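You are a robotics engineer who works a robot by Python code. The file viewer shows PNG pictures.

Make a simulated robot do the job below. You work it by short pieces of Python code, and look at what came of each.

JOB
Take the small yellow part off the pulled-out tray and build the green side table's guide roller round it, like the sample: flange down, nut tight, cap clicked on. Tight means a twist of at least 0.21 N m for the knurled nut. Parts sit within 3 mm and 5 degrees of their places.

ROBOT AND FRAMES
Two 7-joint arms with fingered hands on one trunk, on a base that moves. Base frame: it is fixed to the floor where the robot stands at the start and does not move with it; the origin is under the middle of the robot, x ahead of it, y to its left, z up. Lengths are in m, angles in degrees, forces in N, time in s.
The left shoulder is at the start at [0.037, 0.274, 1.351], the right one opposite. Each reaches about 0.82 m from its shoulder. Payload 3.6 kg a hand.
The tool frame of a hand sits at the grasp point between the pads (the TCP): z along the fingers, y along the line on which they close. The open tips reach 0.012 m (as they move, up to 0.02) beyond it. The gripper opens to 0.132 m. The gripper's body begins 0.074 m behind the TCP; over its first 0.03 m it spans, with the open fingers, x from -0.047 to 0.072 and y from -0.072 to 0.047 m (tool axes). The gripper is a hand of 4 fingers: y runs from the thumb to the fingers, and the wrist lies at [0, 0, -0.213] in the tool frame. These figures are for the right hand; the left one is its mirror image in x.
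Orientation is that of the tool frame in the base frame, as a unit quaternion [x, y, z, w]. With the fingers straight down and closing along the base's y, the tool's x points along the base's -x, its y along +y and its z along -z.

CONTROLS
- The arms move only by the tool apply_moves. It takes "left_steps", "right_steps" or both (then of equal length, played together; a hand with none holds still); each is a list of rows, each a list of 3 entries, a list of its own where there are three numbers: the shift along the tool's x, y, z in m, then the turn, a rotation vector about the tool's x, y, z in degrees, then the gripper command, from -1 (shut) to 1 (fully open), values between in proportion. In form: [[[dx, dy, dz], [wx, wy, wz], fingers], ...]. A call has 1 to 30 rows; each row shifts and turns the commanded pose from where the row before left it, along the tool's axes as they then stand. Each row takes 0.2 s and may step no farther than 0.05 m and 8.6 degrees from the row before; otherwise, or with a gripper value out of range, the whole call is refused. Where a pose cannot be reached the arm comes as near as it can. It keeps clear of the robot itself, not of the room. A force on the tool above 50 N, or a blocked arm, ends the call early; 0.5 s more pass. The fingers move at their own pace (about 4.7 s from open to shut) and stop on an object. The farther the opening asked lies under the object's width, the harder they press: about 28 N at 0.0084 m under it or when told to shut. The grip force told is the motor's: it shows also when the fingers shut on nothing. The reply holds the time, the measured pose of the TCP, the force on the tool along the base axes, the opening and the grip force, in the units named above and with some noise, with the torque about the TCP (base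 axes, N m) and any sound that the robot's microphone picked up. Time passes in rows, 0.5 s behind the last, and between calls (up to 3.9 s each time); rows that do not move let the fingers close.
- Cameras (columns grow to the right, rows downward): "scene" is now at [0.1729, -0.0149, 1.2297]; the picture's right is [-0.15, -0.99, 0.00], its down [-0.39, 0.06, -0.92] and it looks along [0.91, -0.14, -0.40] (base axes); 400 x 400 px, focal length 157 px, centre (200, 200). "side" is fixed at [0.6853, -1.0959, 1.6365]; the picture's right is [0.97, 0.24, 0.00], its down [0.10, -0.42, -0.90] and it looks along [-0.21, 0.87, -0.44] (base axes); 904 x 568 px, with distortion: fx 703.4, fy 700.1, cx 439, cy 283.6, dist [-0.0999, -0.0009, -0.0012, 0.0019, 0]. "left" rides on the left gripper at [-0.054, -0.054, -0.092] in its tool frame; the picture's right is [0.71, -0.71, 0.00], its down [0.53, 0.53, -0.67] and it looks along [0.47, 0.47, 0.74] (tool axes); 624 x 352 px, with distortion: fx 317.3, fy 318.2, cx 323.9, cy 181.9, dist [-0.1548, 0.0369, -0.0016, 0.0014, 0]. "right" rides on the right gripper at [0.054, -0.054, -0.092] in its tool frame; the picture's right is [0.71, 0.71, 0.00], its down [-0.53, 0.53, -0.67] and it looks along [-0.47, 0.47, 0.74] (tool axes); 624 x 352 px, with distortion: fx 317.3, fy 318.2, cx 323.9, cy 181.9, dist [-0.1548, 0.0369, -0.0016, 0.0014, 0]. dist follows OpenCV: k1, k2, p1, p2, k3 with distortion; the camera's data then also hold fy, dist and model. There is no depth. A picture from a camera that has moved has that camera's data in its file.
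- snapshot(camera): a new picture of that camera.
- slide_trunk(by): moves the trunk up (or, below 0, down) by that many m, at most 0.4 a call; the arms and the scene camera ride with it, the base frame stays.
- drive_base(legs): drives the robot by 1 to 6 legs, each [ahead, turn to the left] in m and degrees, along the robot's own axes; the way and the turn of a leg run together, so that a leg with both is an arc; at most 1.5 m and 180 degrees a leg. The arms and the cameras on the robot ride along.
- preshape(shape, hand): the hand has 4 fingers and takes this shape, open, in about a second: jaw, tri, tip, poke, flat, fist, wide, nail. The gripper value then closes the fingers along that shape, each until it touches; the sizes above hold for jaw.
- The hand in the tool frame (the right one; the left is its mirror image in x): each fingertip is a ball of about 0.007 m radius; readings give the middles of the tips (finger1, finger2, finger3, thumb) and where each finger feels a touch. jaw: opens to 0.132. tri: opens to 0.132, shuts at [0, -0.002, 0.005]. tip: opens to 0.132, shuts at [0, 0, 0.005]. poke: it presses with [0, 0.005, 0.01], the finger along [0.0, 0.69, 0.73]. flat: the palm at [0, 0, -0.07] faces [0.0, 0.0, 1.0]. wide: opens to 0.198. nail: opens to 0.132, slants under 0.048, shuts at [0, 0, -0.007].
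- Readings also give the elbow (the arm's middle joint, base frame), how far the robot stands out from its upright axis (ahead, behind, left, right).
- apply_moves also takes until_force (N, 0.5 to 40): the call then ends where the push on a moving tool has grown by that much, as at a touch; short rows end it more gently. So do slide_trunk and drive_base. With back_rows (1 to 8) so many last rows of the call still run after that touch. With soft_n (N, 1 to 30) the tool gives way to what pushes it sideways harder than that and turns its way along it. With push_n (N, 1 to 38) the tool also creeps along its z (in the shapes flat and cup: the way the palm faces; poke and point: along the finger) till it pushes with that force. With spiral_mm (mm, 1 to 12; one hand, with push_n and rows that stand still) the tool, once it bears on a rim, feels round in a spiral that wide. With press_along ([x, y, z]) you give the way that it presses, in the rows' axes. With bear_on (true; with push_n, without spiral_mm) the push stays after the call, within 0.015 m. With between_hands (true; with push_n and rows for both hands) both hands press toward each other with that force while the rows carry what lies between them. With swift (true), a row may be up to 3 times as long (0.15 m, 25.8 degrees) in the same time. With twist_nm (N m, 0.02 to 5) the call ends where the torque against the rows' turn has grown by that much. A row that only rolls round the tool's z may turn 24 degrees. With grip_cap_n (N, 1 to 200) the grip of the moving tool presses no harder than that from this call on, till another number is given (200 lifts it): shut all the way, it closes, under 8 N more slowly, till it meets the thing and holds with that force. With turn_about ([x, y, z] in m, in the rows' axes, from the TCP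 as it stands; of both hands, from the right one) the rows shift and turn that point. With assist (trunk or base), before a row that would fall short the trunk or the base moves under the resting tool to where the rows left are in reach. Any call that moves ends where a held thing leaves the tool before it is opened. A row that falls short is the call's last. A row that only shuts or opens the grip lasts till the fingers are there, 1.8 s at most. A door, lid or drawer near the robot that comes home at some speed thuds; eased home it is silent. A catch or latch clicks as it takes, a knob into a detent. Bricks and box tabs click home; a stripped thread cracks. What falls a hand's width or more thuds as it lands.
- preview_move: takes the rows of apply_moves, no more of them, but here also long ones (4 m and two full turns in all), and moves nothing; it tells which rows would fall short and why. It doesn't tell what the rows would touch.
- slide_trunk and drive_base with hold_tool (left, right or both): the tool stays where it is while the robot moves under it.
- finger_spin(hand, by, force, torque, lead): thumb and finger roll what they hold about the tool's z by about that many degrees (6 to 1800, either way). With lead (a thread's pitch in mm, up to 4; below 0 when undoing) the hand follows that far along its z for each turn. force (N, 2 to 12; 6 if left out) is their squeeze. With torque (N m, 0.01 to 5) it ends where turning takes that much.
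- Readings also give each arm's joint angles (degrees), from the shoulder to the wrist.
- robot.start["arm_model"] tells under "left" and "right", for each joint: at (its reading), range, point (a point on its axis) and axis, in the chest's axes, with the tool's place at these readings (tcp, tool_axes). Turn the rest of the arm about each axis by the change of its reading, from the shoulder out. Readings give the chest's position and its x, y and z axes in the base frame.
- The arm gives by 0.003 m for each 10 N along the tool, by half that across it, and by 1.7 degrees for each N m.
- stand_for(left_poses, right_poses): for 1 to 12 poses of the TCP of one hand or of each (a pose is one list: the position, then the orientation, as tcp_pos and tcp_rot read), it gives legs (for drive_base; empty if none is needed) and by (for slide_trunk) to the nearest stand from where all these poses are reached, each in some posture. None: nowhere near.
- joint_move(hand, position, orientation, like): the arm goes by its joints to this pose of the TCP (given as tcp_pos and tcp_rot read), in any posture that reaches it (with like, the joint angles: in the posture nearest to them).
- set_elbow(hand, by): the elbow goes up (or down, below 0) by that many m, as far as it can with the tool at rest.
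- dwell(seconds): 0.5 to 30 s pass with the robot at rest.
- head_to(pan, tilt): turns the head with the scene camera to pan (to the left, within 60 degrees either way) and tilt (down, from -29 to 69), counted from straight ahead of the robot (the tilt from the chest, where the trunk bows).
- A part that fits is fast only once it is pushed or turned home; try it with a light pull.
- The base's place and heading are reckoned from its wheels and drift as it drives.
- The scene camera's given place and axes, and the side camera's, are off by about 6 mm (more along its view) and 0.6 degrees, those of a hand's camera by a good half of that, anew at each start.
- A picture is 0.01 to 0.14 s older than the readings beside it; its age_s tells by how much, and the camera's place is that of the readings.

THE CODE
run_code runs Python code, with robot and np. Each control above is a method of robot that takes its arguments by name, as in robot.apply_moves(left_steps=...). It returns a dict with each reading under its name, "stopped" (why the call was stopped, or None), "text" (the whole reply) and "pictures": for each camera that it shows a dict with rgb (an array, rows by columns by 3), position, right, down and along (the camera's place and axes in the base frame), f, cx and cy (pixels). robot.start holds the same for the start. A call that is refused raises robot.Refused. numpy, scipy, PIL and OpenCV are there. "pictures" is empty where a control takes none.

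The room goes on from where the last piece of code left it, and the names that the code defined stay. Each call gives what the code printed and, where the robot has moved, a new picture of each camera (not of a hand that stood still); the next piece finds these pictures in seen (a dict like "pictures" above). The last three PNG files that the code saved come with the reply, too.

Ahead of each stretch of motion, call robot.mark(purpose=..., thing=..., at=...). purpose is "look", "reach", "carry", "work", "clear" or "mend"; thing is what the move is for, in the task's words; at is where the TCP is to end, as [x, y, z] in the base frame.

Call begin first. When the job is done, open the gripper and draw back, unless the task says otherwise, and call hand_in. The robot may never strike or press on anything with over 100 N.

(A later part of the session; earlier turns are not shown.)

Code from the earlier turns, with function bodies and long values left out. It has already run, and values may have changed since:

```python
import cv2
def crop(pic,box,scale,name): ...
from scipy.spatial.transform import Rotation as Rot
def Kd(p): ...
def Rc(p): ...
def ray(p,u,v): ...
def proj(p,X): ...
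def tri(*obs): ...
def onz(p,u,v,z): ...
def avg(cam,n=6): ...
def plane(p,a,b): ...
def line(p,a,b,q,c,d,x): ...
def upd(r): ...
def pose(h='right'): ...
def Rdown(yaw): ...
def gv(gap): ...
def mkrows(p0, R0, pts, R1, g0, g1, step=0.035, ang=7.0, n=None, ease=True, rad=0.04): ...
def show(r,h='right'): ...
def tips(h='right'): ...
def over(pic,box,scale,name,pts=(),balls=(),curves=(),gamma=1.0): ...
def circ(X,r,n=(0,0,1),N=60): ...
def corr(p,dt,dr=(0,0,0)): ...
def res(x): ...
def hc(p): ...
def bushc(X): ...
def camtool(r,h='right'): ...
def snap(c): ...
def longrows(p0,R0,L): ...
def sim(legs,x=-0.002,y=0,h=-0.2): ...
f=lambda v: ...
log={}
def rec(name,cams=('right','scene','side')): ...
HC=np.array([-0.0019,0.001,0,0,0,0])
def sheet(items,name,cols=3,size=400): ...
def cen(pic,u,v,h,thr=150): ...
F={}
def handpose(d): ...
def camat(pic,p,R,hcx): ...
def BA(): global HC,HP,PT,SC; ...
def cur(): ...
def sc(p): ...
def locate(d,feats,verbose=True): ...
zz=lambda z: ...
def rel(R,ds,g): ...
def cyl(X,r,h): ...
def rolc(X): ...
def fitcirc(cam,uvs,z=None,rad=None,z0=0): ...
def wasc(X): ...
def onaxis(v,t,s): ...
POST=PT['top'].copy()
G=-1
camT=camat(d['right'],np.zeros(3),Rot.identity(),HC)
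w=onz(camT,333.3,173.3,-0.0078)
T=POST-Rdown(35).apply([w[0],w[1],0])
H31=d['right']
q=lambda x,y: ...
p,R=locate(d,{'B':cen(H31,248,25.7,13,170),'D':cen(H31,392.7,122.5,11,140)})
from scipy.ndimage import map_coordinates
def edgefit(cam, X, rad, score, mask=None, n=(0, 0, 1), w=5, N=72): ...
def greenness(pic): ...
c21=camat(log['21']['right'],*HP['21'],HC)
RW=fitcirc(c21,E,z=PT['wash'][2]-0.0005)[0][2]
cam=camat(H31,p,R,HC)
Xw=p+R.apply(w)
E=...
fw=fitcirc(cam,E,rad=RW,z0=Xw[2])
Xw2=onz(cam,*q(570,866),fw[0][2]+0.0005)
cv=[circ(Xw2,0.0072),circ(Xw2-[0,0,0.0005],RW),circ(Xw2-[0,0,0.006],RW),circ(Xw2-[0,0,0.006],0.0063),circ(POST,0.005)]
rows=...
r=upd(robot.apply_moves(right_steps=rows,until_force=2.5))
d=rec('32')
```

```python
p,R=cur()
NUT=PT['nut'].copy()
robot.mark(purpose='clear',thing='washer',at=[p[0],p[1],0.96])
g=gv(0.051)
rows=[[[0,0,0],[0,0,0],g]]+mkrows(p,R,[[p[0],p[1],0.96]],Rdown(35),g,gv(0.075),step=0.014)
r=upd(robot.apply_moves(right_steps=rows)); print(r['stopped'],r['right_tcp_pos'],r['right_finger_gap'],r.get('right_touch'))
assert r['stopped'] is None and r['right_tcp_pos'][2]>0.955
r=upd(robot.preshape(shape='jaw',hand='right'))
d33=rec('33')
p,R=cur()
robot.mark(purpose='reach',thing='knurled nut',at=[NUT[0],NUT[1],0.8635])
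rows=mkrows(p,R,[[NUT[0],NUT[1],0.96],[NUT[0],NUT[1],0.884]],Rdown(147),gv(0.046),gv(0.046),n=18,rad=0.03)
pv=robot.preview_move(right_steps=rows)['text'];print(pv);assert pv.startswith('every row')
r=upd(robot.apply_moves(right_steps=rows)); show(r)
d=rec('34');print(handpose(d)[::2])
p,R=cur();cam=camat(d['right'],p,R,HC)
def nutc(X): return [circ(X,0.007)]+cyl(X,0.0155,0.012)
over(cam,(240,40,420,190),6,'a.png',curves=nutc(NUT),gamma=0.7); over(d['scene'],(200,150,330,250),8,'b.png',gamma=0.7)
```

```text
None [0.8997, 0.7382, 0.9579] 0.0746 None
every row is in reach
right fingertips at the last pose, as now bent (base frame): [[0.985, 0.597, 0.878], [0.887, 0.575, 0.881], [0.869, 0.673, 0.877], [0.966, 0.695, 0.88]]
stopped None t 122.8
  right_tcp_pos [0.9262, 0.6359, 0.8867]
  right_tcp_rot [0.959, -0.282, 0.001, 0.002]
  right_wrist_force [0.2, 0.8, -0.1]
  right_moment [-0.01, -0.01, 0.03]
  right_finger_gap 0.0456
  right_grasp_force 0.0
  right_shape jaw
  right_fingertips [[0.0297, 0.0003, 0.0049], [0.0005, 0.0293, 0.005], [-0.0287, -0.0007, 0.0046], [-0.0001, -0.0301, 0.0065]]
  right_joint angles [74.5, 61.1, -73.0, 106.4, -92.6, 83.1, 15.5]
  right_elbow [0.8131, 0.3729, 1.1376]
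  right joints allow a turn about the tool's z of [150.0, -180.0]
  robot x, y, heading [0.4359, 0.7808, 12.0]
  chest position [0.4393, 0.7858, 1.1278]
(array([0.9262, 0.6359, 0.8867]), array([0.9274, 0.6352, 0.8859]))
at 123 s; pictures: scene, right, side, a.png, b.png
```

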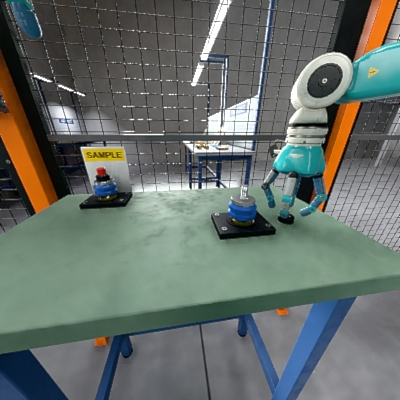

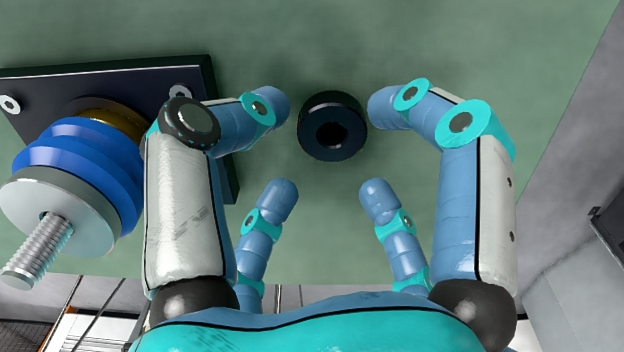

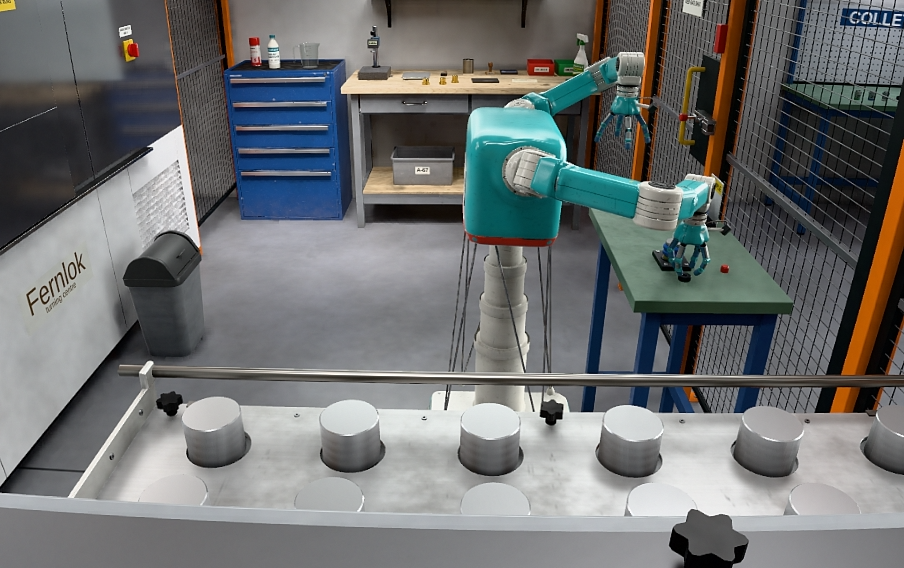

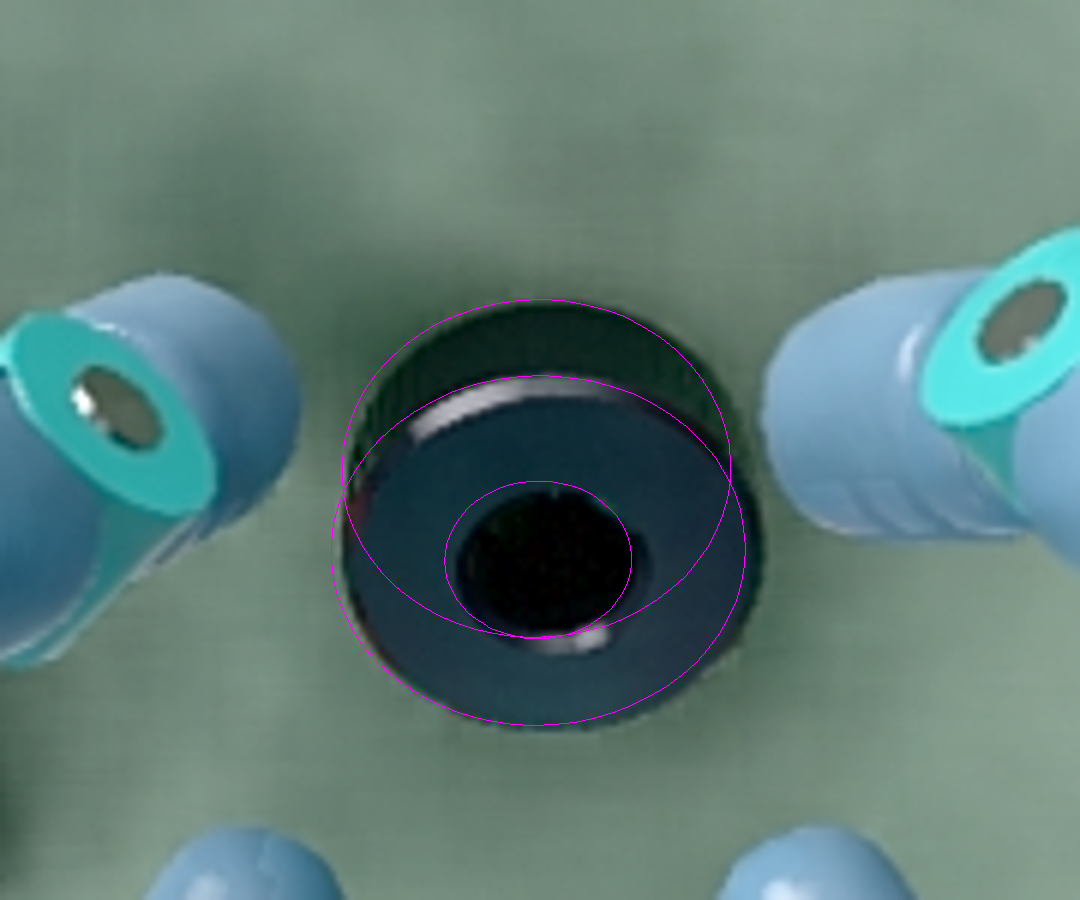

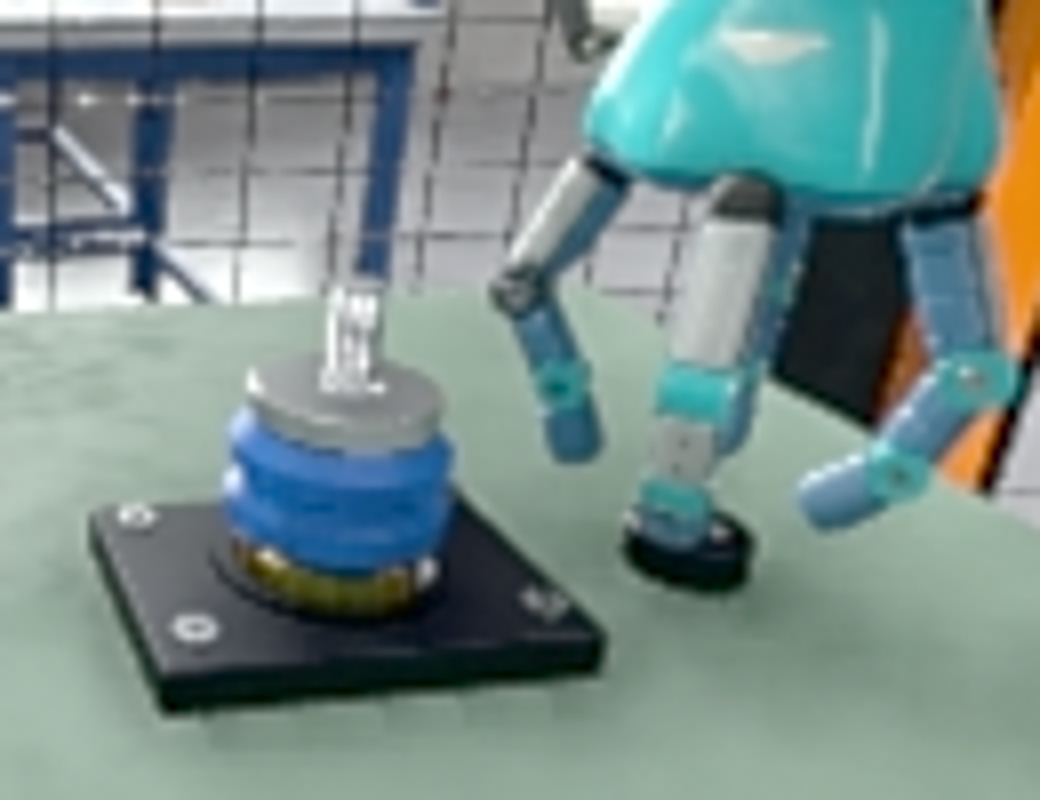

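```python
H34=d['right']
F['H34']={'nut':(331.5,134.2),'C':(8.5,103.5),'top':(16,280.5)}
F['H24']={'nut':(180+385/4-.5,30+919/4-.5)}
print(proj(cam,[PT['C'],PT['top']]))
tk=[circ(POST-[0,0,z],0.006) for z in (0.005,0.015,0.025)]
sheet([(H34,*F['H34']['C'],20),(H34,*F['H34']['top'],25),(H34,*F['H34']['nut'],40,0.5)],'a.png')
over(cam,(0,200,90,300),10,'b.png',curves=tk)
```

```text
[[  5.8467 103.4219]
 [ 12.6413 280.5394]]
at 123 s; pictures: a.png, b.png
```

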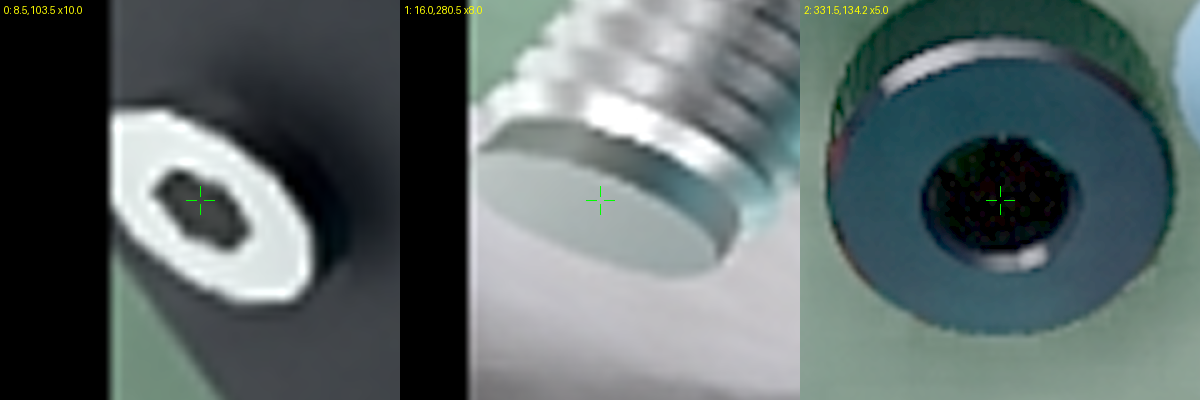

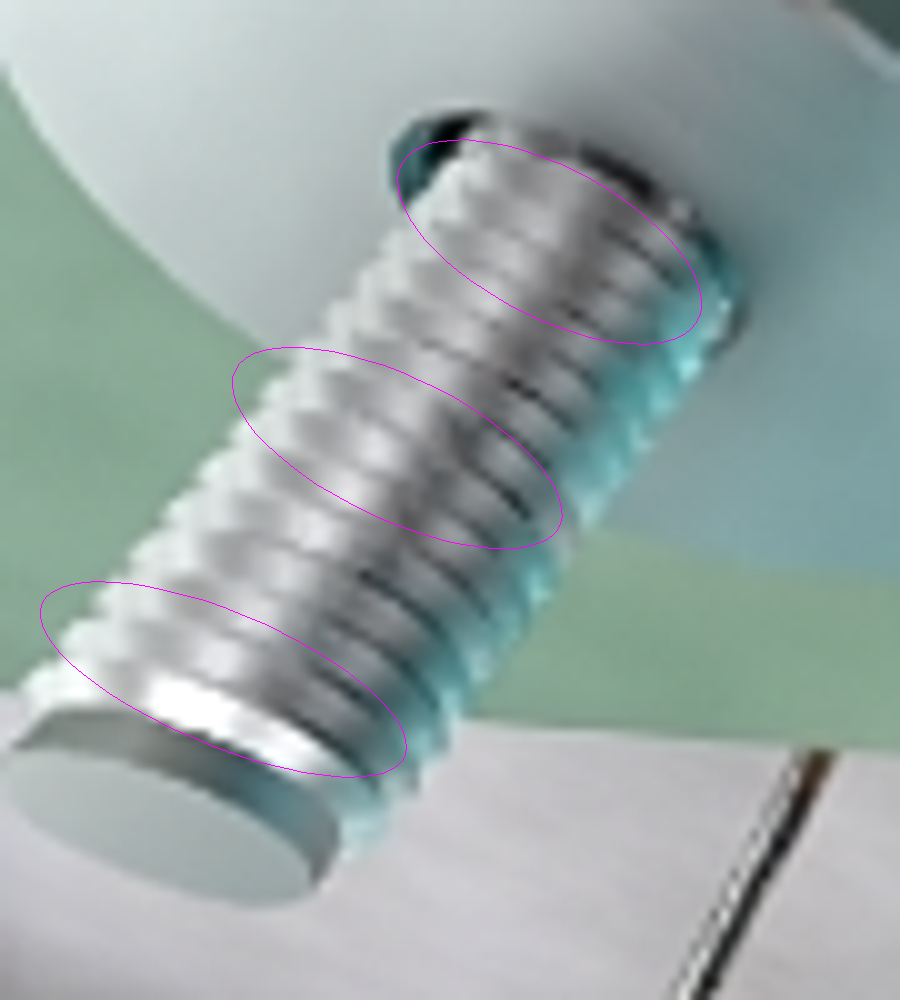

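```python
F['H34']={'nut':(331.6,134.7),'C':(8.5,104.5),'top':(15.5,282)}
BA()
```

```text
H7 {'B': (-0.0, 0.0), 'C': (-0.0, -0.1), 'D': (-0.1, 0.1), 'top': (0.0, 0.1), 'cap': (0.0, 0.3), 'rol': (0.0, -0.4), 'k1': (0.2, 0.1), 'k2': (0.1, 0.1)}
H8 {'A': (0.0, 0.2), 'B': (0.2, -0.3), 'rol': (-0.1, 0.4), 'k1': (-0.2, 0.2), 'k2': (-0.1, -0.1), 'nut': (-0.0, -0.2)}
H9 {'D': (-0.1, -0.3), 'top': (-0.1, 0.4), 'cap': (0.1, -0.1), '@bt': (-0.1, 0.0)}
C7 {'A': (-0.2, -0.2), 'B': (-0.2, -0.4), 'C': (0.2, 0.4), 'D': (-0.0, -0.1), 'top': (0.4, 0.1), 'cap': (-0.0, 0.0), 'rol': (-0.0, 0.4), 'nut': (-0.2, -0.1), 'wash': (-0.2, -0.1), 'k1': (0.4, 0.5), 'k3': (0.0, 0.0)}
C9 {'A': (-0.1, 0.1), 'B': (-0.0, -0.0), 'C': (-0.0, 0.2), 'D': (0.0, 0.1), 'top': (0.3, -0.3), 'rol': (0.2, 0.2), 'nut': (0.2, 0.1), 'wash': (0.1, -0.0), '@bt': (-0.5, 0.0), '@bb': (-0.2, -0.0)}
C8 {'@bt': (0.1, -0.1), '@bb': (-0.2, -0.0)}
H10 {'B': (0.1, 0.1), '@bt': (-0.1, 0.0), 'cap': (0.0, -0.1)}
H11 {'B': (0.2, -0.1), 'C': (-0.2, 0.2), 'cap': (-0.1, 0.1)}
H14 {'B': (-0.0, 0.1), 'A': (0.0, -0.1), 'D': (0.1, 0.0), 'top': (-0.0, -0.0), 'cap': (-0.0, -0.1)}
H15 {'B': (0.0, -0.1), 'A': (-0.1, 0.1), 'D': (0.3, -0.1), 'top': (-0.1, -0.0), '@bt': (-0.1, -0.1)}
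H19 {'B': (-0.2, -0.1), 'D': (-0.0, -0.0), 'top': (0.2, 0.0)}
H18 {'B': (-0.0, -0.0), 'top': (0.0, -0.1)}
H21 {'wash': (0.0, -0.0)}
H34 {'nut': (-0.1, -0.0), 'C': (-0.1, 0.0), 'top': (0.1, -0.0)}
H24 {'nut': (-0.0, 0.1)}
tips [[-1.2, 1.7], [-1.3, -0.4], [-0.2, -0.6], [1.4, 4.0]]
cost 24.333317288479137 HC [-0.0011  0.0019 -0.0052 -0.1127 -0.225  -0.123 ] SC [ 0.0011  0.0016  0.0073 -0.0531  0.0528 -0.1404]
@bb [ 0.0004 -0.0001  0.0304] [0.4 0.4 1.1]
@bt [ 0.0005  0.0001 -0.0116] [0.3 0.3 0.9]
A [0.8796 0.689  0.8663] [0.3 0.3 0.9]
B [0.934  0.7007 0.8663] [0.3 0.3 0.9]
C [0.9155 0.7863 0.8663] [0.4 0.4 0.9]
D [0.8612 0.7747 0.8663] [0.4 0.4 0.9]
cap [1.0366 0.7129 0.8661] [0.8 0.5 1.2]
k1 [1.1854 0.5676 0.8522] [4.2 1.3 4.2]
k2 [0.6549 1.1588 0.8522] [2.7 6.4 4.2]
k3 [0.7965 0.4863 0.8522] [2.8 4.4 4.2]
nut [0.926  0.634  0.8636] [0.4 0.4 0.9]
rol [1.0528 0.597  0.8811] [1.  0.6 1.5]
top [0.8976 0.7376 0.9392] [0.3 0.3 0.8]
wash [0.8608 0.5672 0.8579] [0.6 0.6 1.1]
10 [0.8982 0.7389 0.9746] [-0.0005  0.0002 -0.0002]
11 [0.9379 0.7494 0.8975] [-0.      0.0001  0.0006]
14 [0.8979 0.7384 0.8968] [0.0001 0.     0.0002]
15 [0.8977 0.7373 0.8944] [-0.0002 -0.0003 -0.0005]
18 [0.8958 0.7379 0.9346] [-0.0001 -0.0006 -0.0004]
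19 [0.8972 0.7392 0.8926] [ 0.0003 -0.0005  0.0001]
21 [0.8585 0.5684 0.8845] [-0.0002 -0.0001 -0.0001]
24 [0.861  0.5692 0.8771] [0.0001 0.0001 0.0002]
34 [0.927  0.6361 0.886 ] [ 0.0002  0.0005 -0.0003]
7 [0.8844 0.6761 1.2483] [0. 0. 0.]
8 [0.8846 0.6762 1.0595] [-0.0001  0.0003  0.0002]
9 [0.8984 0.7391 1.0395] [0.0002 0.0001 0.0001]
at 123 s; pictures: none, as the robot has not moved
```

```python
POST=PT['top'].copy();NUT=PT['nut'].copy();p,R=HP['34'];g=gv(0.046)
rows=mkrows(p,R,[[NUT[0],NUT[1],0.872]],Rdown(147),g,g,n=4,ease=False)+rel(Rdown(147),[[0,0,-0.003],[0,0,-0.003],[0,0,-0.0015],[0,0,-0.001]],gv(0.042))
r=upd(robot.apply_moves(right_steps=rows,until_force=3)); print(r['stopped'],r['right_tcp_pos'],r.get('right_touch'))
assert r['right_tcp_pos'][2]<0.866
G=gv(0.024)
r=upd(robot.apply_moves(right_steps=[[[0,0,0],[0,0,0],G]]*2,grip_cap_n=6)); show(r)
d=rec('35');print(handpose(d)[::2])
over(d['right'],(240,70,420,230),6,'a.png',gamma=0.6); over(d['scene'],(250,170,330,240),12,'b.png',gamma=0.7)
```

```text
None [0.9263, 0.6323, 0.8631] None
stopped None t 126.1
  right_tcp_pos [0.9263, 0.6321, 0.8629]
  right_tcp_rot [0.958, -0.287, 0.0, -0.004]
  right_wrist_force [0.2, -0.9, 0.4]
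  right_mean force [0.19, 0.02, 0.23]
  right_moment [0.02, 0.0, 0.0]
  right_finger_gap 0.0282
  right_grasp_force 6.0
  right_shape jaw
  right_fingertips [[0.0202, -0.0013, 0.0047], [0.0005, 0.0213, 0.0044], [-0.0216, -0.001, 0.0031], [0.0, -0.0191, 0.0044]]
  right_touch [[0.0148, -0.0005, 0.0056], [-0.0004, 0.0169, 0.0048], [-0.0162, 0.0, 0.0042], [0.0005, -0.0148, 0.0045]]
  right_joint angles [72.1, 60.6, -73.8, 105.9, -94.8, 80.7, 15.7]
  right_elbow [0.8107, 0.3715, 1.1275]
  right joints allow a turn about the tool's z of [160.0, -180.0]
  robot x, y, heading [0.4359, 0.7808, 12.0]
  chest position [0.4393, 0.7857, 1.1278]
(array([0.9263, 0.6321, 0.8629]), array([0.9277, 0.6327, 0.863 ]))
at 126 s; pictures: scene, right, side, a.png, b.png
```

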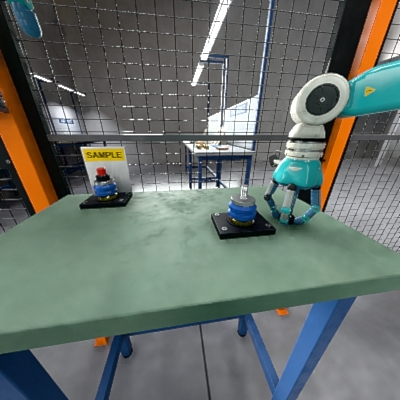

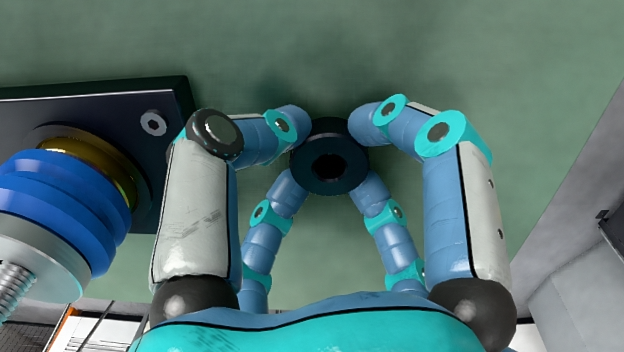

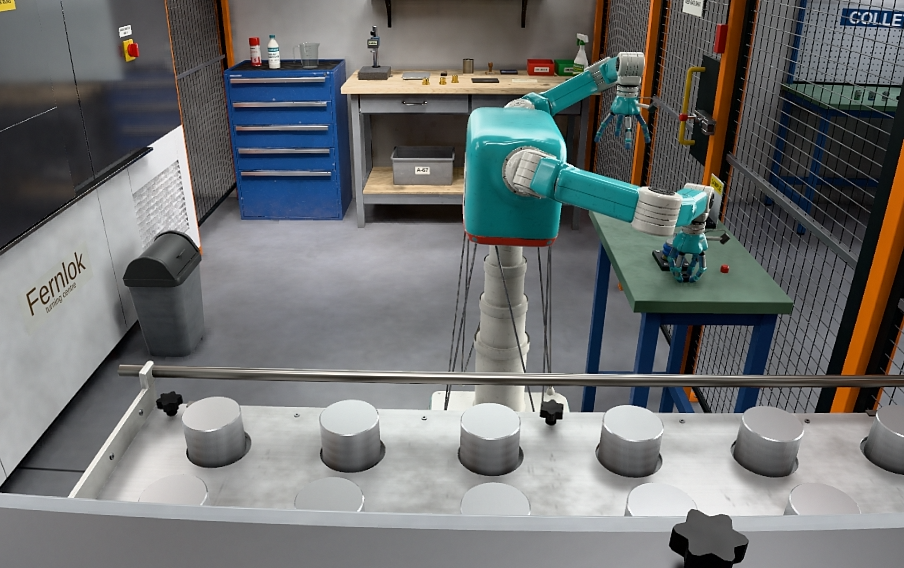

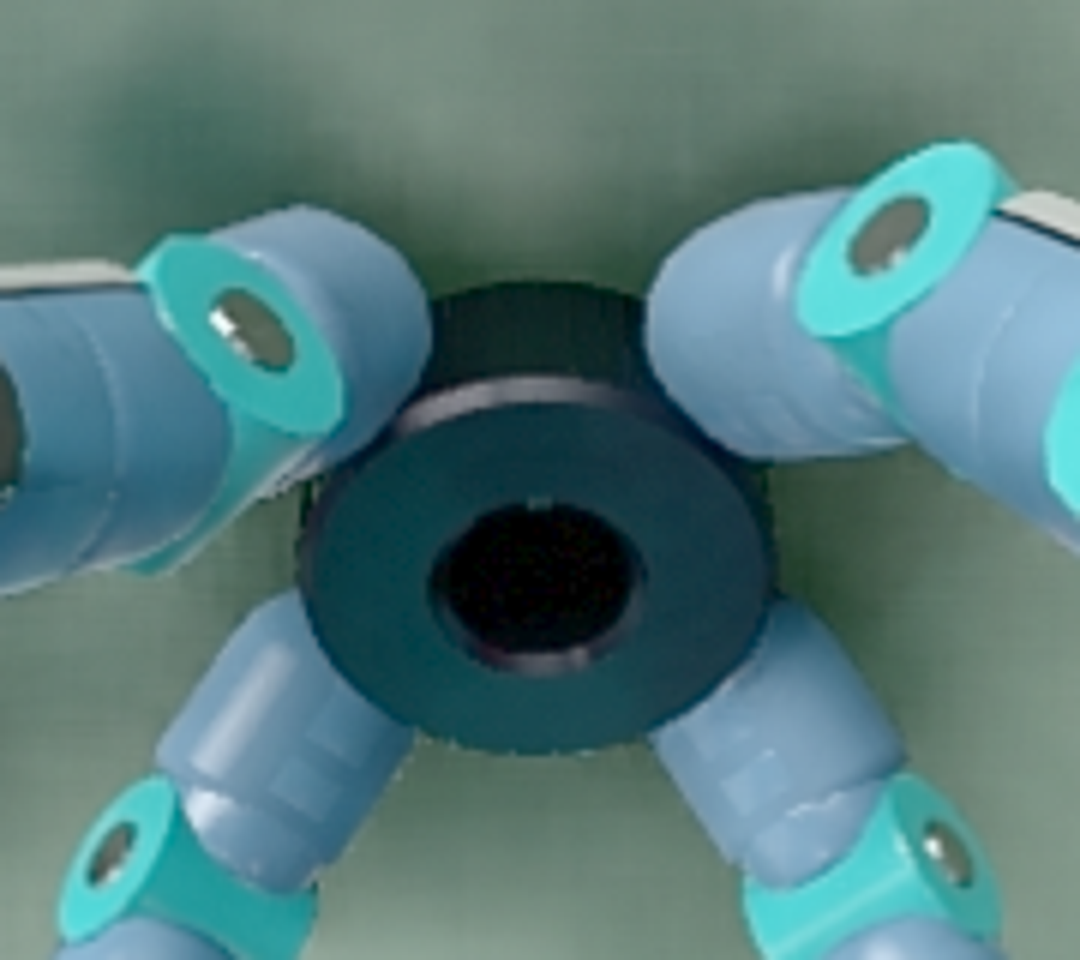

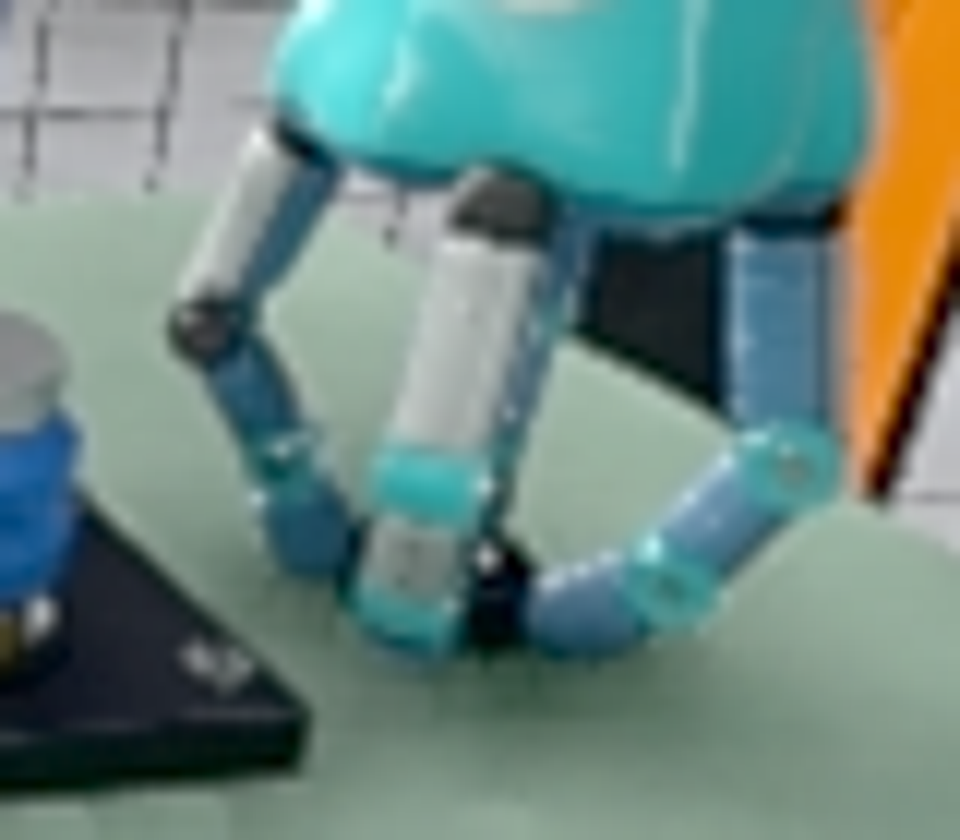

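```python
camT=camat(d['right'],np.zeros(3),Rot.identity(),HC)
w=onz(camT,240+539/6-.5,70+586/6-.5,-0.0005);print(w);assert np.abs(w[:2]).max()<0.003
p,R=cur()
T=POST-Rdown(305).apply([w[0],w[1],0]);print(T)
robot.mark(purpose='carry',thing='knurled nut',at=[T[0],T[1],0.950])
rows=mkrows(p,R,[[p[0],p[1],0.972],[T[0],T[1],0.972],[T[0],T[1],0.956]],Rdown(305),G,G,n=25,rad=0.04)
pv=robot.preview_move(right_steps=rows)['text'];print(pv);assert pv.startswith('every row')
r=upd(robot.apply_moves(right_steps=rows)); show(r)
d=rec('36');print(handpose(d)[::2])
over(d['right'],(220,0,440,220),5,'a.png',gamma=0.6); over(d['scene'],(205,150,285,230),12,'b.png',gamma=0.7)
```

```text
[-0.0006  0.0014 -0.0005]
[0.8961 0.7374 0.9392]
every row is in reach
right fingertips at the last pose, as now bent (base frame): [[0.883, 0.754, 0.951], [0.912, 0.75, 0.951], [0.906, 0.721, 0.952], [0.879, 0.727, 0.951]]
stopped None t 131.4
  right_tcp_pos [0.8946, 0.7381, 0.9567]
  right_tcp_rot [0.462, 0.887, -0.001, 0.001]
  right_wrist_force [-0.6, 0.0, -1.0]
  right_moment [0.02, 0.03, 0.01]
  right_finger_gap 0.0282
  right_grasp_force 6.6
  right_shape jaw
  right_fingertips [[0.0202, -0.0013, 0.0047], [0.0005, 0.0213, 0.0044], [-0.0216, -0.001, 0.0031], [0.0, -0.0191, 0.0044]]
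  right_touch [[0.0151, -0.0002, 0.0051], [-0.0006, 0.0172, 0.0051], [-0.0161, -0.0002, 0.0036], [-0.0001, -0.0146, 0.005]]
  right_joint angles [84.5, 47.1, -68.1, 103.5, -87.2, 92.8, -129.2]
  right_elbow [0.8428, 0.4539, 1.1578]
  right joints allow a turn about the tool's z of [300.0, -40.0]
  robot x, y, heading [0.4359, 0.7808, 12.0]
  chest position [0.4398, 0.7852, 1.126]
(array([0.8946, 0.7381, 0.9567]), array([0.894 , 0.7396, 0.9566]))
at 131 s; pictures: scene, right, side, a.png, b.png
```

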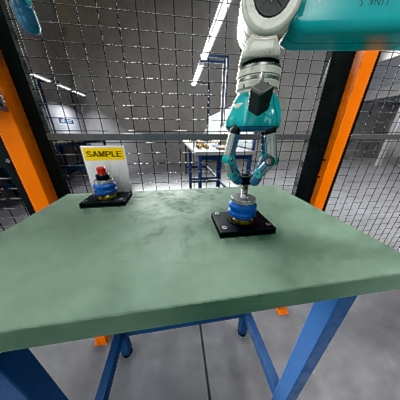

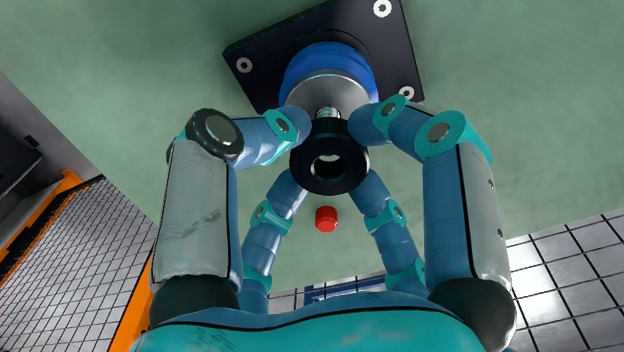

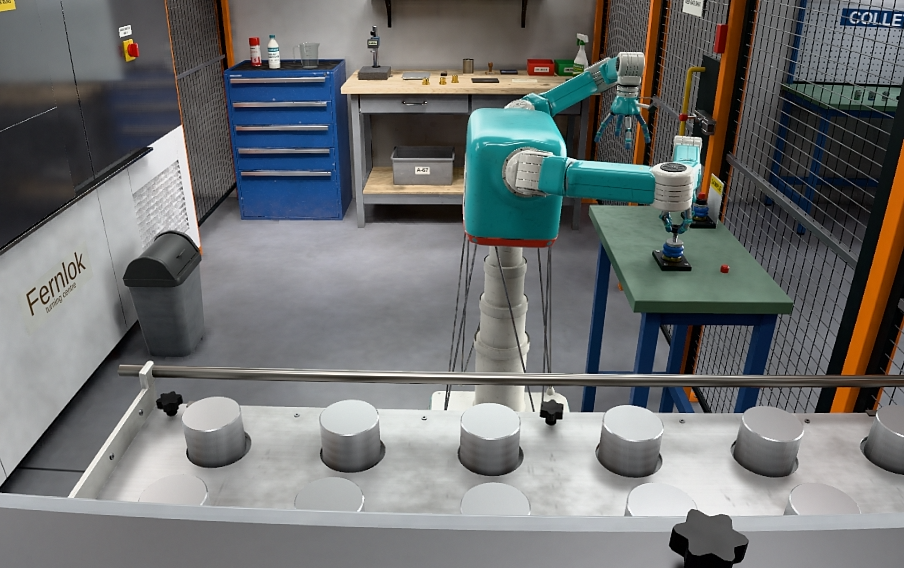

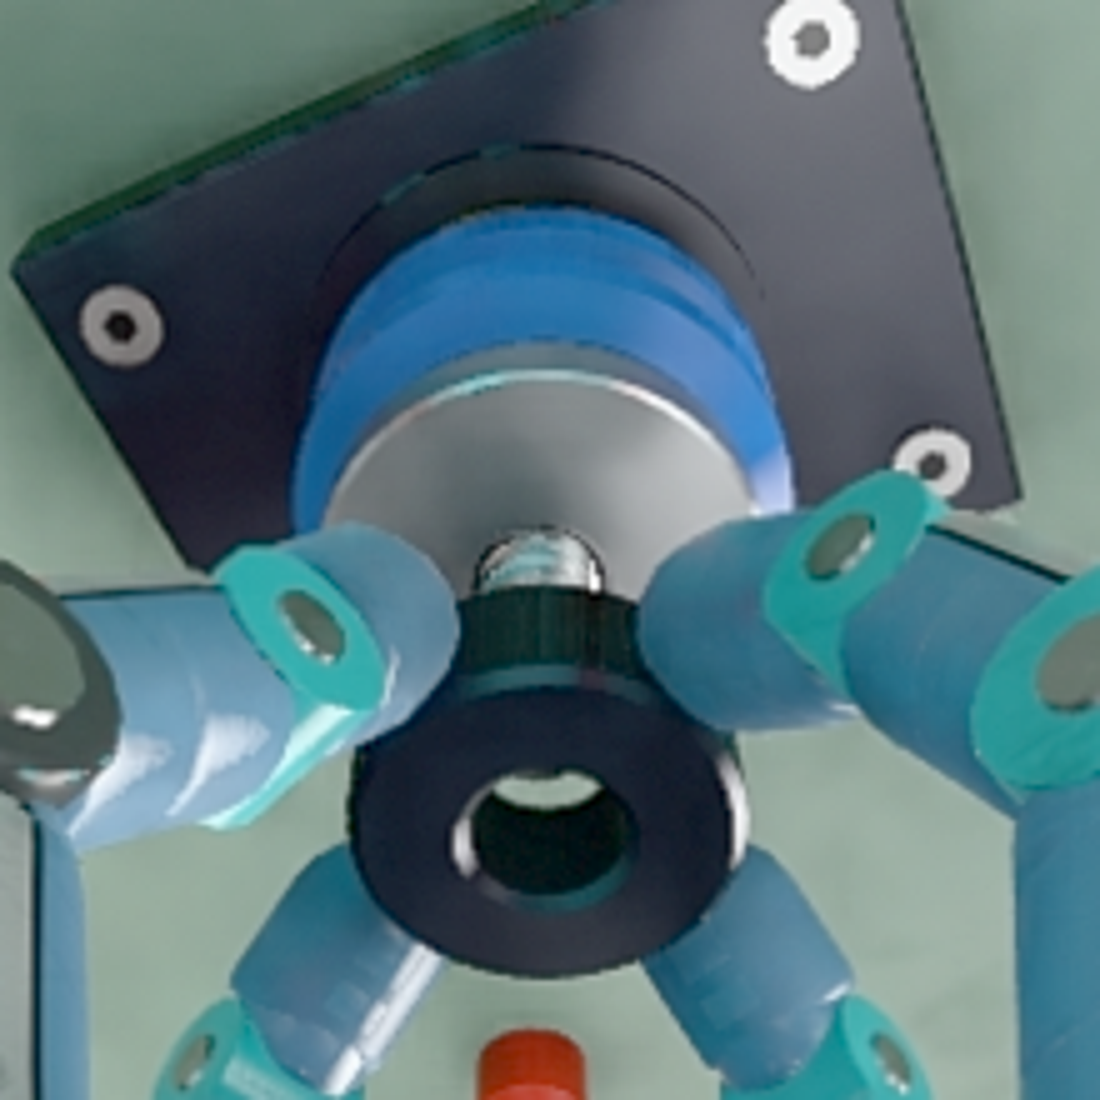

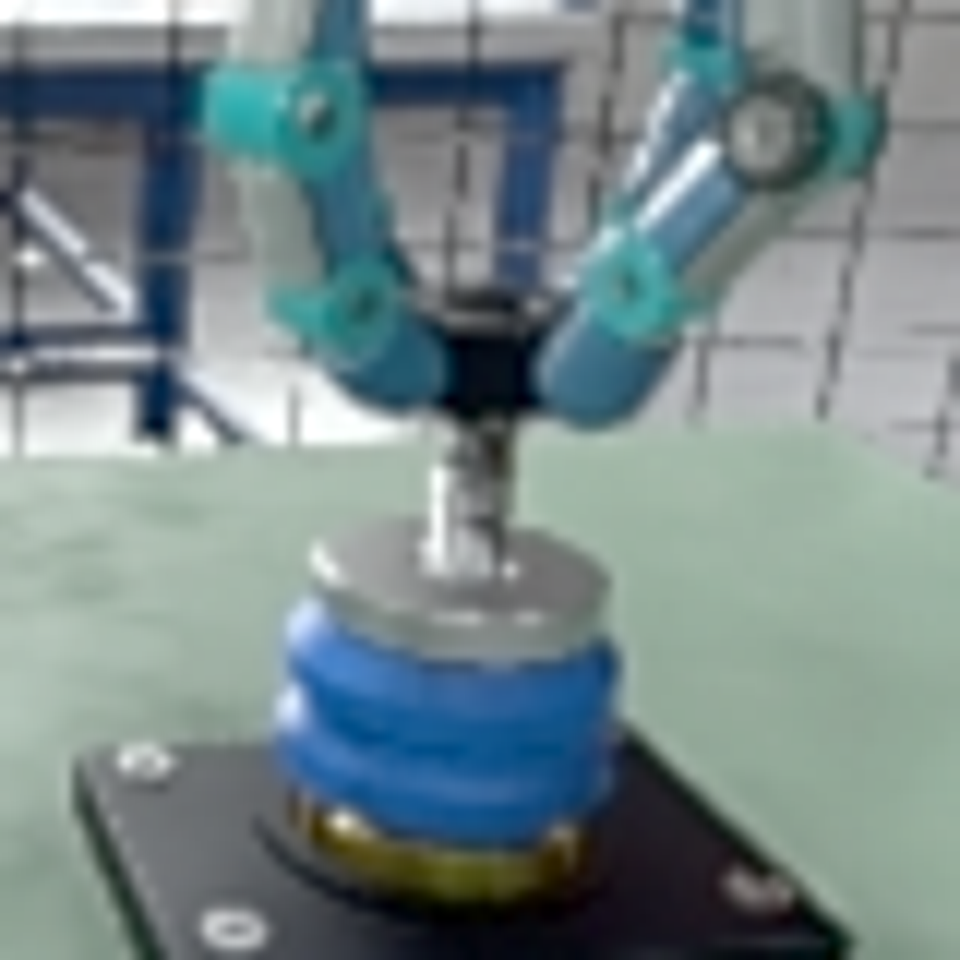

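```python
H36=d['right'];q=lambda x,y:(220+x/5-.5,y/5-.5)
p,R=cur();cam=camat(H36,p,R,HC);print({n:proj(cam,PT[n])[0] for n in 'ABCD'})
F['H36']={'A':q(122,327),'D':q(811,39),'C':q(932,466)};print(F['H36'])
BA()
POST=PT['top'].copy();p,R=HP['36'];cam=camat(H36,p,R,HC)
camT=camat(H36,np.zeros(3),Rot.identity(),HC)
w=onz(camT,329.2,167.5,0.8630-PT['nut'][2]);Xn=p+R.apply(w);print(w,Xn,POST-Xn)
over(cam,(270,90,390,210),8,'a.png',gamma=0.5,curves=[circ(Xn,0.0072),circ(Xn,0.0145),circ(Xn-[0,0,0.012],0.0062),circ(Xn-[0,0,0.012],0.0158),circ(POST,0.005)])
```

```text
{'A': array([243.6111,  63.6998]), 'B': array([283.8258, 133.7721]), 'C': array([405.6619,  91.3923]), 'D': array([381.7268,   6.0521])}
{'A': (243.9, 64.9), 'D': (381.7, 7.3), 'C': (405.9, 92.7)}
H7 {'B': (-0.0, 0.0), 'C': (-0.0, -0.1), 'D': (-0.1, 0.1), 'top': (0.0, 0.1), 'cap': (0.0, 0.3), 'rol': (0.0, -0.4), 'k1': (0.1, 0.1), 'k2': (0.1, 0.1)}
H8 {'A': (0.0, 0.2), 'B': (0.2, -0.3), 'rol': (-0.1, 0.4), 'k1': (-0.1, 0.2), 'k2': (-0.0, -0.1), 'nut': (-0.0, -0.2)}
H9 {'D': (-0.1, -0.3), 'top': (-0.1, 0.4), 'cap': (0.1, -0.1), '@bt': (-0.1, 0.0)}
C7 {'A': (-0.2, -0.2), 'B': (-0.2, -0.4), 'C': (0.2, 0.3), 'D': (-0.0, -0.1), 'top': (0.4, 0.1), 'cap': (-0.0, 0.0), 'rol': (-0.0, 0.4), 'nut': (-0.2, -0.1), 'wash': (-0.2, -0.1), 'k1': (0.4, 0.5), 'k3': (0.0, -0.0)}
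C9 {'A': (-0.1, 0.1), 'B': (-0.0, -0.0), 'C': (-0.0, 0.2), 'D': (0.0, 0.1), 'top': (0.3, -0.3), 'rol': (0.2, 0.2), 'nut': (0.2, 0.1), 'wash': (0.1, -0.0), '@bt': (-0.5, 0.0), '@bb': (-0.3, -0.0)}
C8 {'@bt': (0.1, -0.1), '@bb': (-0.2, -0.0)}
H10 {'B': (0.1, 0.1), '@bt': (-0.1, 0.0), 'cap': (0.0, -0.1)}
H11 {'B': (0.2, -0.1), 'C': (-0.2, 0.2), 'cap': (-0.1, 0.1)}
H14 {'B': (-0.0, 0.2), 'A': (0.0, -0.1), 'D': (0.1, 0.0), 'top': (-0.0, -0.0), 'cap': (-0.0, -0.1)}
H15 {'B': (0.0, -0.1), 'A': (-0.1, 0.1), 'D': (0.3, -0.1), 'top': (-0.1, -0.0), '@bt': (-0.1, -0.1)}
H19 {'B': (-0.2, -0.1), 'D': (-0.0, -0.0), 'top': (0.2, -0.0)}
H18 {'B': (-0.0, -0.0), 'top': (0.0, -0.1)}
H21 {'wash': (0.0, -0.0)}
H34 {'nut': (-0.1, -0.0), 'C': (-0.1, 0.0), 'top': (0.1, -0.0)}
H24 {'nut': (-0.0, 0.1)}
H36 {'A': (-0.1, -0.0), 'D': (0.1, 0.1), 'C': (-0.1, -0.2)}
tips [[-1.2, 1.7], [-1.2, -0.4], [-0.0, -0.6], [1.6, 4.0]]
cost 25.157727461658755 HC [-0.0011  0.0019 -0.0053 -0.1037 -0.2443 -0.121 ] SC [ 0.0011  0.0015  0.0074 -0.0575  0.0663 -0.1369]
@bb [ 0.0004 -0.0001  0.0303] [0.4 0.4 1.1]
@bt [ 0.0005  0.0001 -0.0116] [0.3 0.3 0.9]
A [0.8797 0.689  0.8664] [0.3 0.3 0.9]
B [0.9341 0.7006 0.8664] [0.3 0.3 0.9]
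C [0.9157 0.7862 0.8664] [0.3 0.3 0.9]
D [0.8613 0.7746 0.8664] [0.3 0.3 0.9]
cap [1.0367 0.7129 0.8662] [0.7 0.5 1.2]
k1 [1.1855 0.5675 0.8522] [4.2 1.3 4.2]
k2 [0.6551 1.1587 0.8522] [2.7 6.4 4.2]
k3 [0.7966 0.4862 0.8522] [2.8 4.4 4.2]
nut [0.9261 0.634  0.8637] [0.4 0.3 0.9]
rol [1.0528 0.5969 0.8812] [1.  0.6 1.5]
top [0.8977 0.7376 0.9393] [0.3 0.3 0.8]
wash [0.8609 0.5671 0.858 ] [0.6 0.6 1.1]
10 [0.8982 0.7389 0.9746] [-0.0005  0.0002 -0.0002]
11 [0.938  0.7494 0.8975] [0.     0.0001 0.0006]
14 [0.898  0.7384 0.8969] [0.0002 0.     0.0002]
15 [0.8977 0.7373 0.8944] [-0.0001 -0.0003 -0.0004]
18 [0.8959 0.7379 0.9346] [-0.     -0.0006 -0.0004]
19 [0.8973 0.7391 0.8927] [ 0.0004 -0.0005  0.0002]
21 [0.8585 0.5684 0.8845] [-0.0002 -0.0001 -0.0001]
24 [0.861  0.5692 0.8771] [0.0001 0.0001 0.0003]
34 [0.927  0.636  0.8861] [ 0.0002  0.0004 -0.0002]
36 [0.8938 0.7389 0.9564] [-0.0004  0.     -0.0002]
7 [0.8845 0.6762 1.2483] [0.     0.0001 0.    ]
8 [0.8847 0.6763 1.0595] [-0.0001  0.0003  0.0002]
9 [0.8984 0.7391 1.0395] [0.0003 0.0002 0.0002]
[-0.0007  0.0013 -0.0007] [0.8953 0.739  0.9571] [ 0.0024 -0.0014 -0.0179]
at 131 s; pictures: a.png
```

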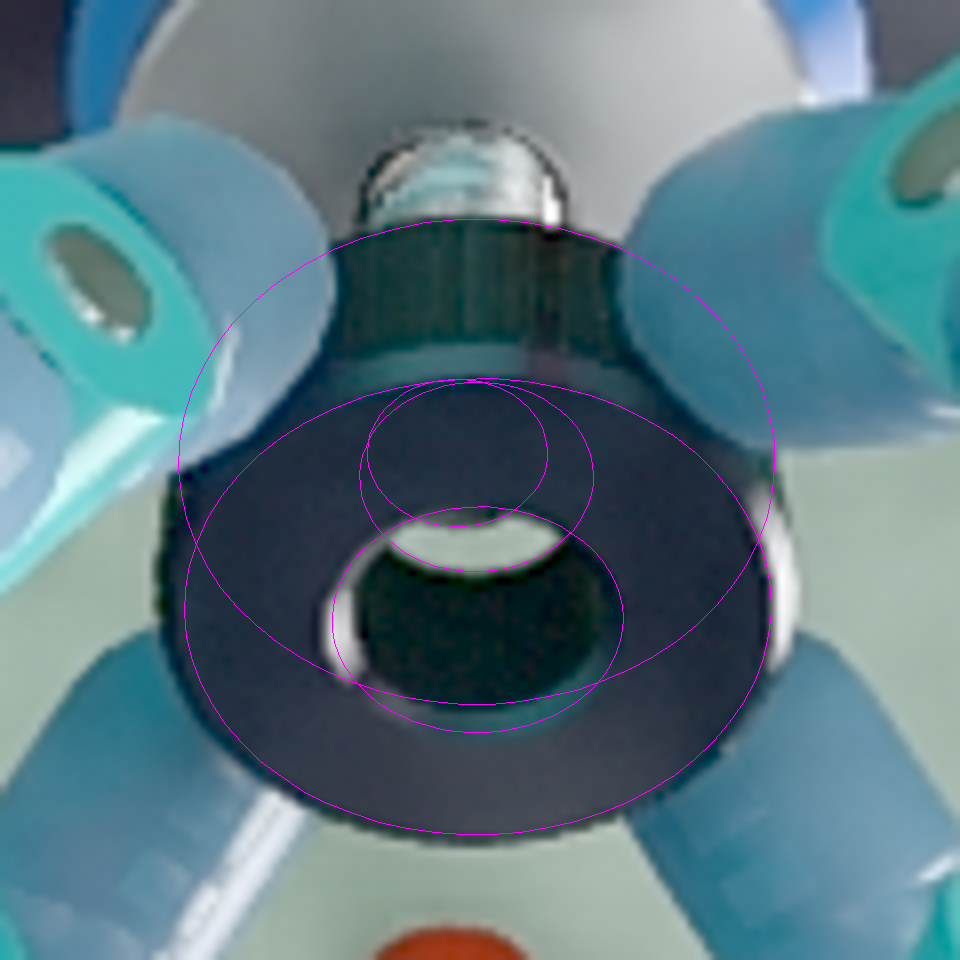

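```python
rows=mkrows(p,R,[p+[0.0024,-0.0014,-0.002]],Rdown(305),G,G,n=3,ease=False)+rel(Rdown(305),[[0,0,-0.001]]*6+[[0,0,-0.002]]*12,G)
r=upd(robot.apply_moves(right_steps=rows,until_force=3)); show(r); print([l for l in r['text'].split('\n') if not l.startswith(('left','right'))])
d=rec('37');print(handpose(d)[::2])
over(d['right'],(220,0,440,220),5,'a.png',gamma=0.6); over(d['scene'],(205,150,285,230),12,'b.png',gamma=0.7)
```

```text
stopped stopped in row 19 (right hand): the force on the tool changed by as much as was asked; the commanded pose now lies on the row's line, as far along as the tool got t 135.6
  right_tcp_pos [0.8959, 0.7367, 0.9339]
  right_tcp_rot [0.463, 0.886, -0.002, 0.0]
  right_wrist_force [0.3, -0.5, 1.4]
  right_moment [-0.01, 0.01, -0.03]
  right_finger_gap 0.0278
  right_grasp_force 6.1
  right_shape jaw
  right_fingertips [[0.0202, -0.0013, 0.0047], [0.0005, 0.0213, 0.0044], [-0.0216, -0.001, 0.0031], [0.0, -0.0191, 0.0044]]
  right_touch [[0.0156, -0.0005, 0.0054], [-0.0001, 0.0168, 0.0047], [-0.0169, -0.0006, 0.0041], [0.0001, -0.0157, 0.0051]]
  right_joint angles [82.4, 46.7, -69.4, 103.4, -89.6, 91.0, -129.5]
  right_elbow [0.8445, 0.4544, 1.1443]
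  right joints allow a turn about the tool's z of [300.0, -40.0]
  robot x, y, heading [0.4359, 0.7808, 12.0]
  chest position [0.4397, 0.7852, 1.1259]
['t: 135.6', 'trunk travel left (down, up): [-0.403, 0.273]', 'robot x, y, heading: [0.4359, 0.7808, 12.0]', 'stands out: [0.499, 0.252, 0.458, 0.468]', 'chest position: [0.4397, 0.7852, 1.1259]', 'chest axes: [[0.9766, 0.2117, -0.0378], [-0.2118, 0.9773, 0.0], [0.0369, 0.008, 0.9993]]', 'head pan, tilt: [-8.7, 23.3]', "stopped in row 19 (right hand): the force on the tool changed by as much as was asked; the commanded pose now lies on the row's line, as far along as the tool got"]
(array([0.8959, 0.7367, 0.9339]), array([0.8966, 0.7376, 0.9344]))
at 136 s; pictures: scene, right, side, a.png, b.png
```

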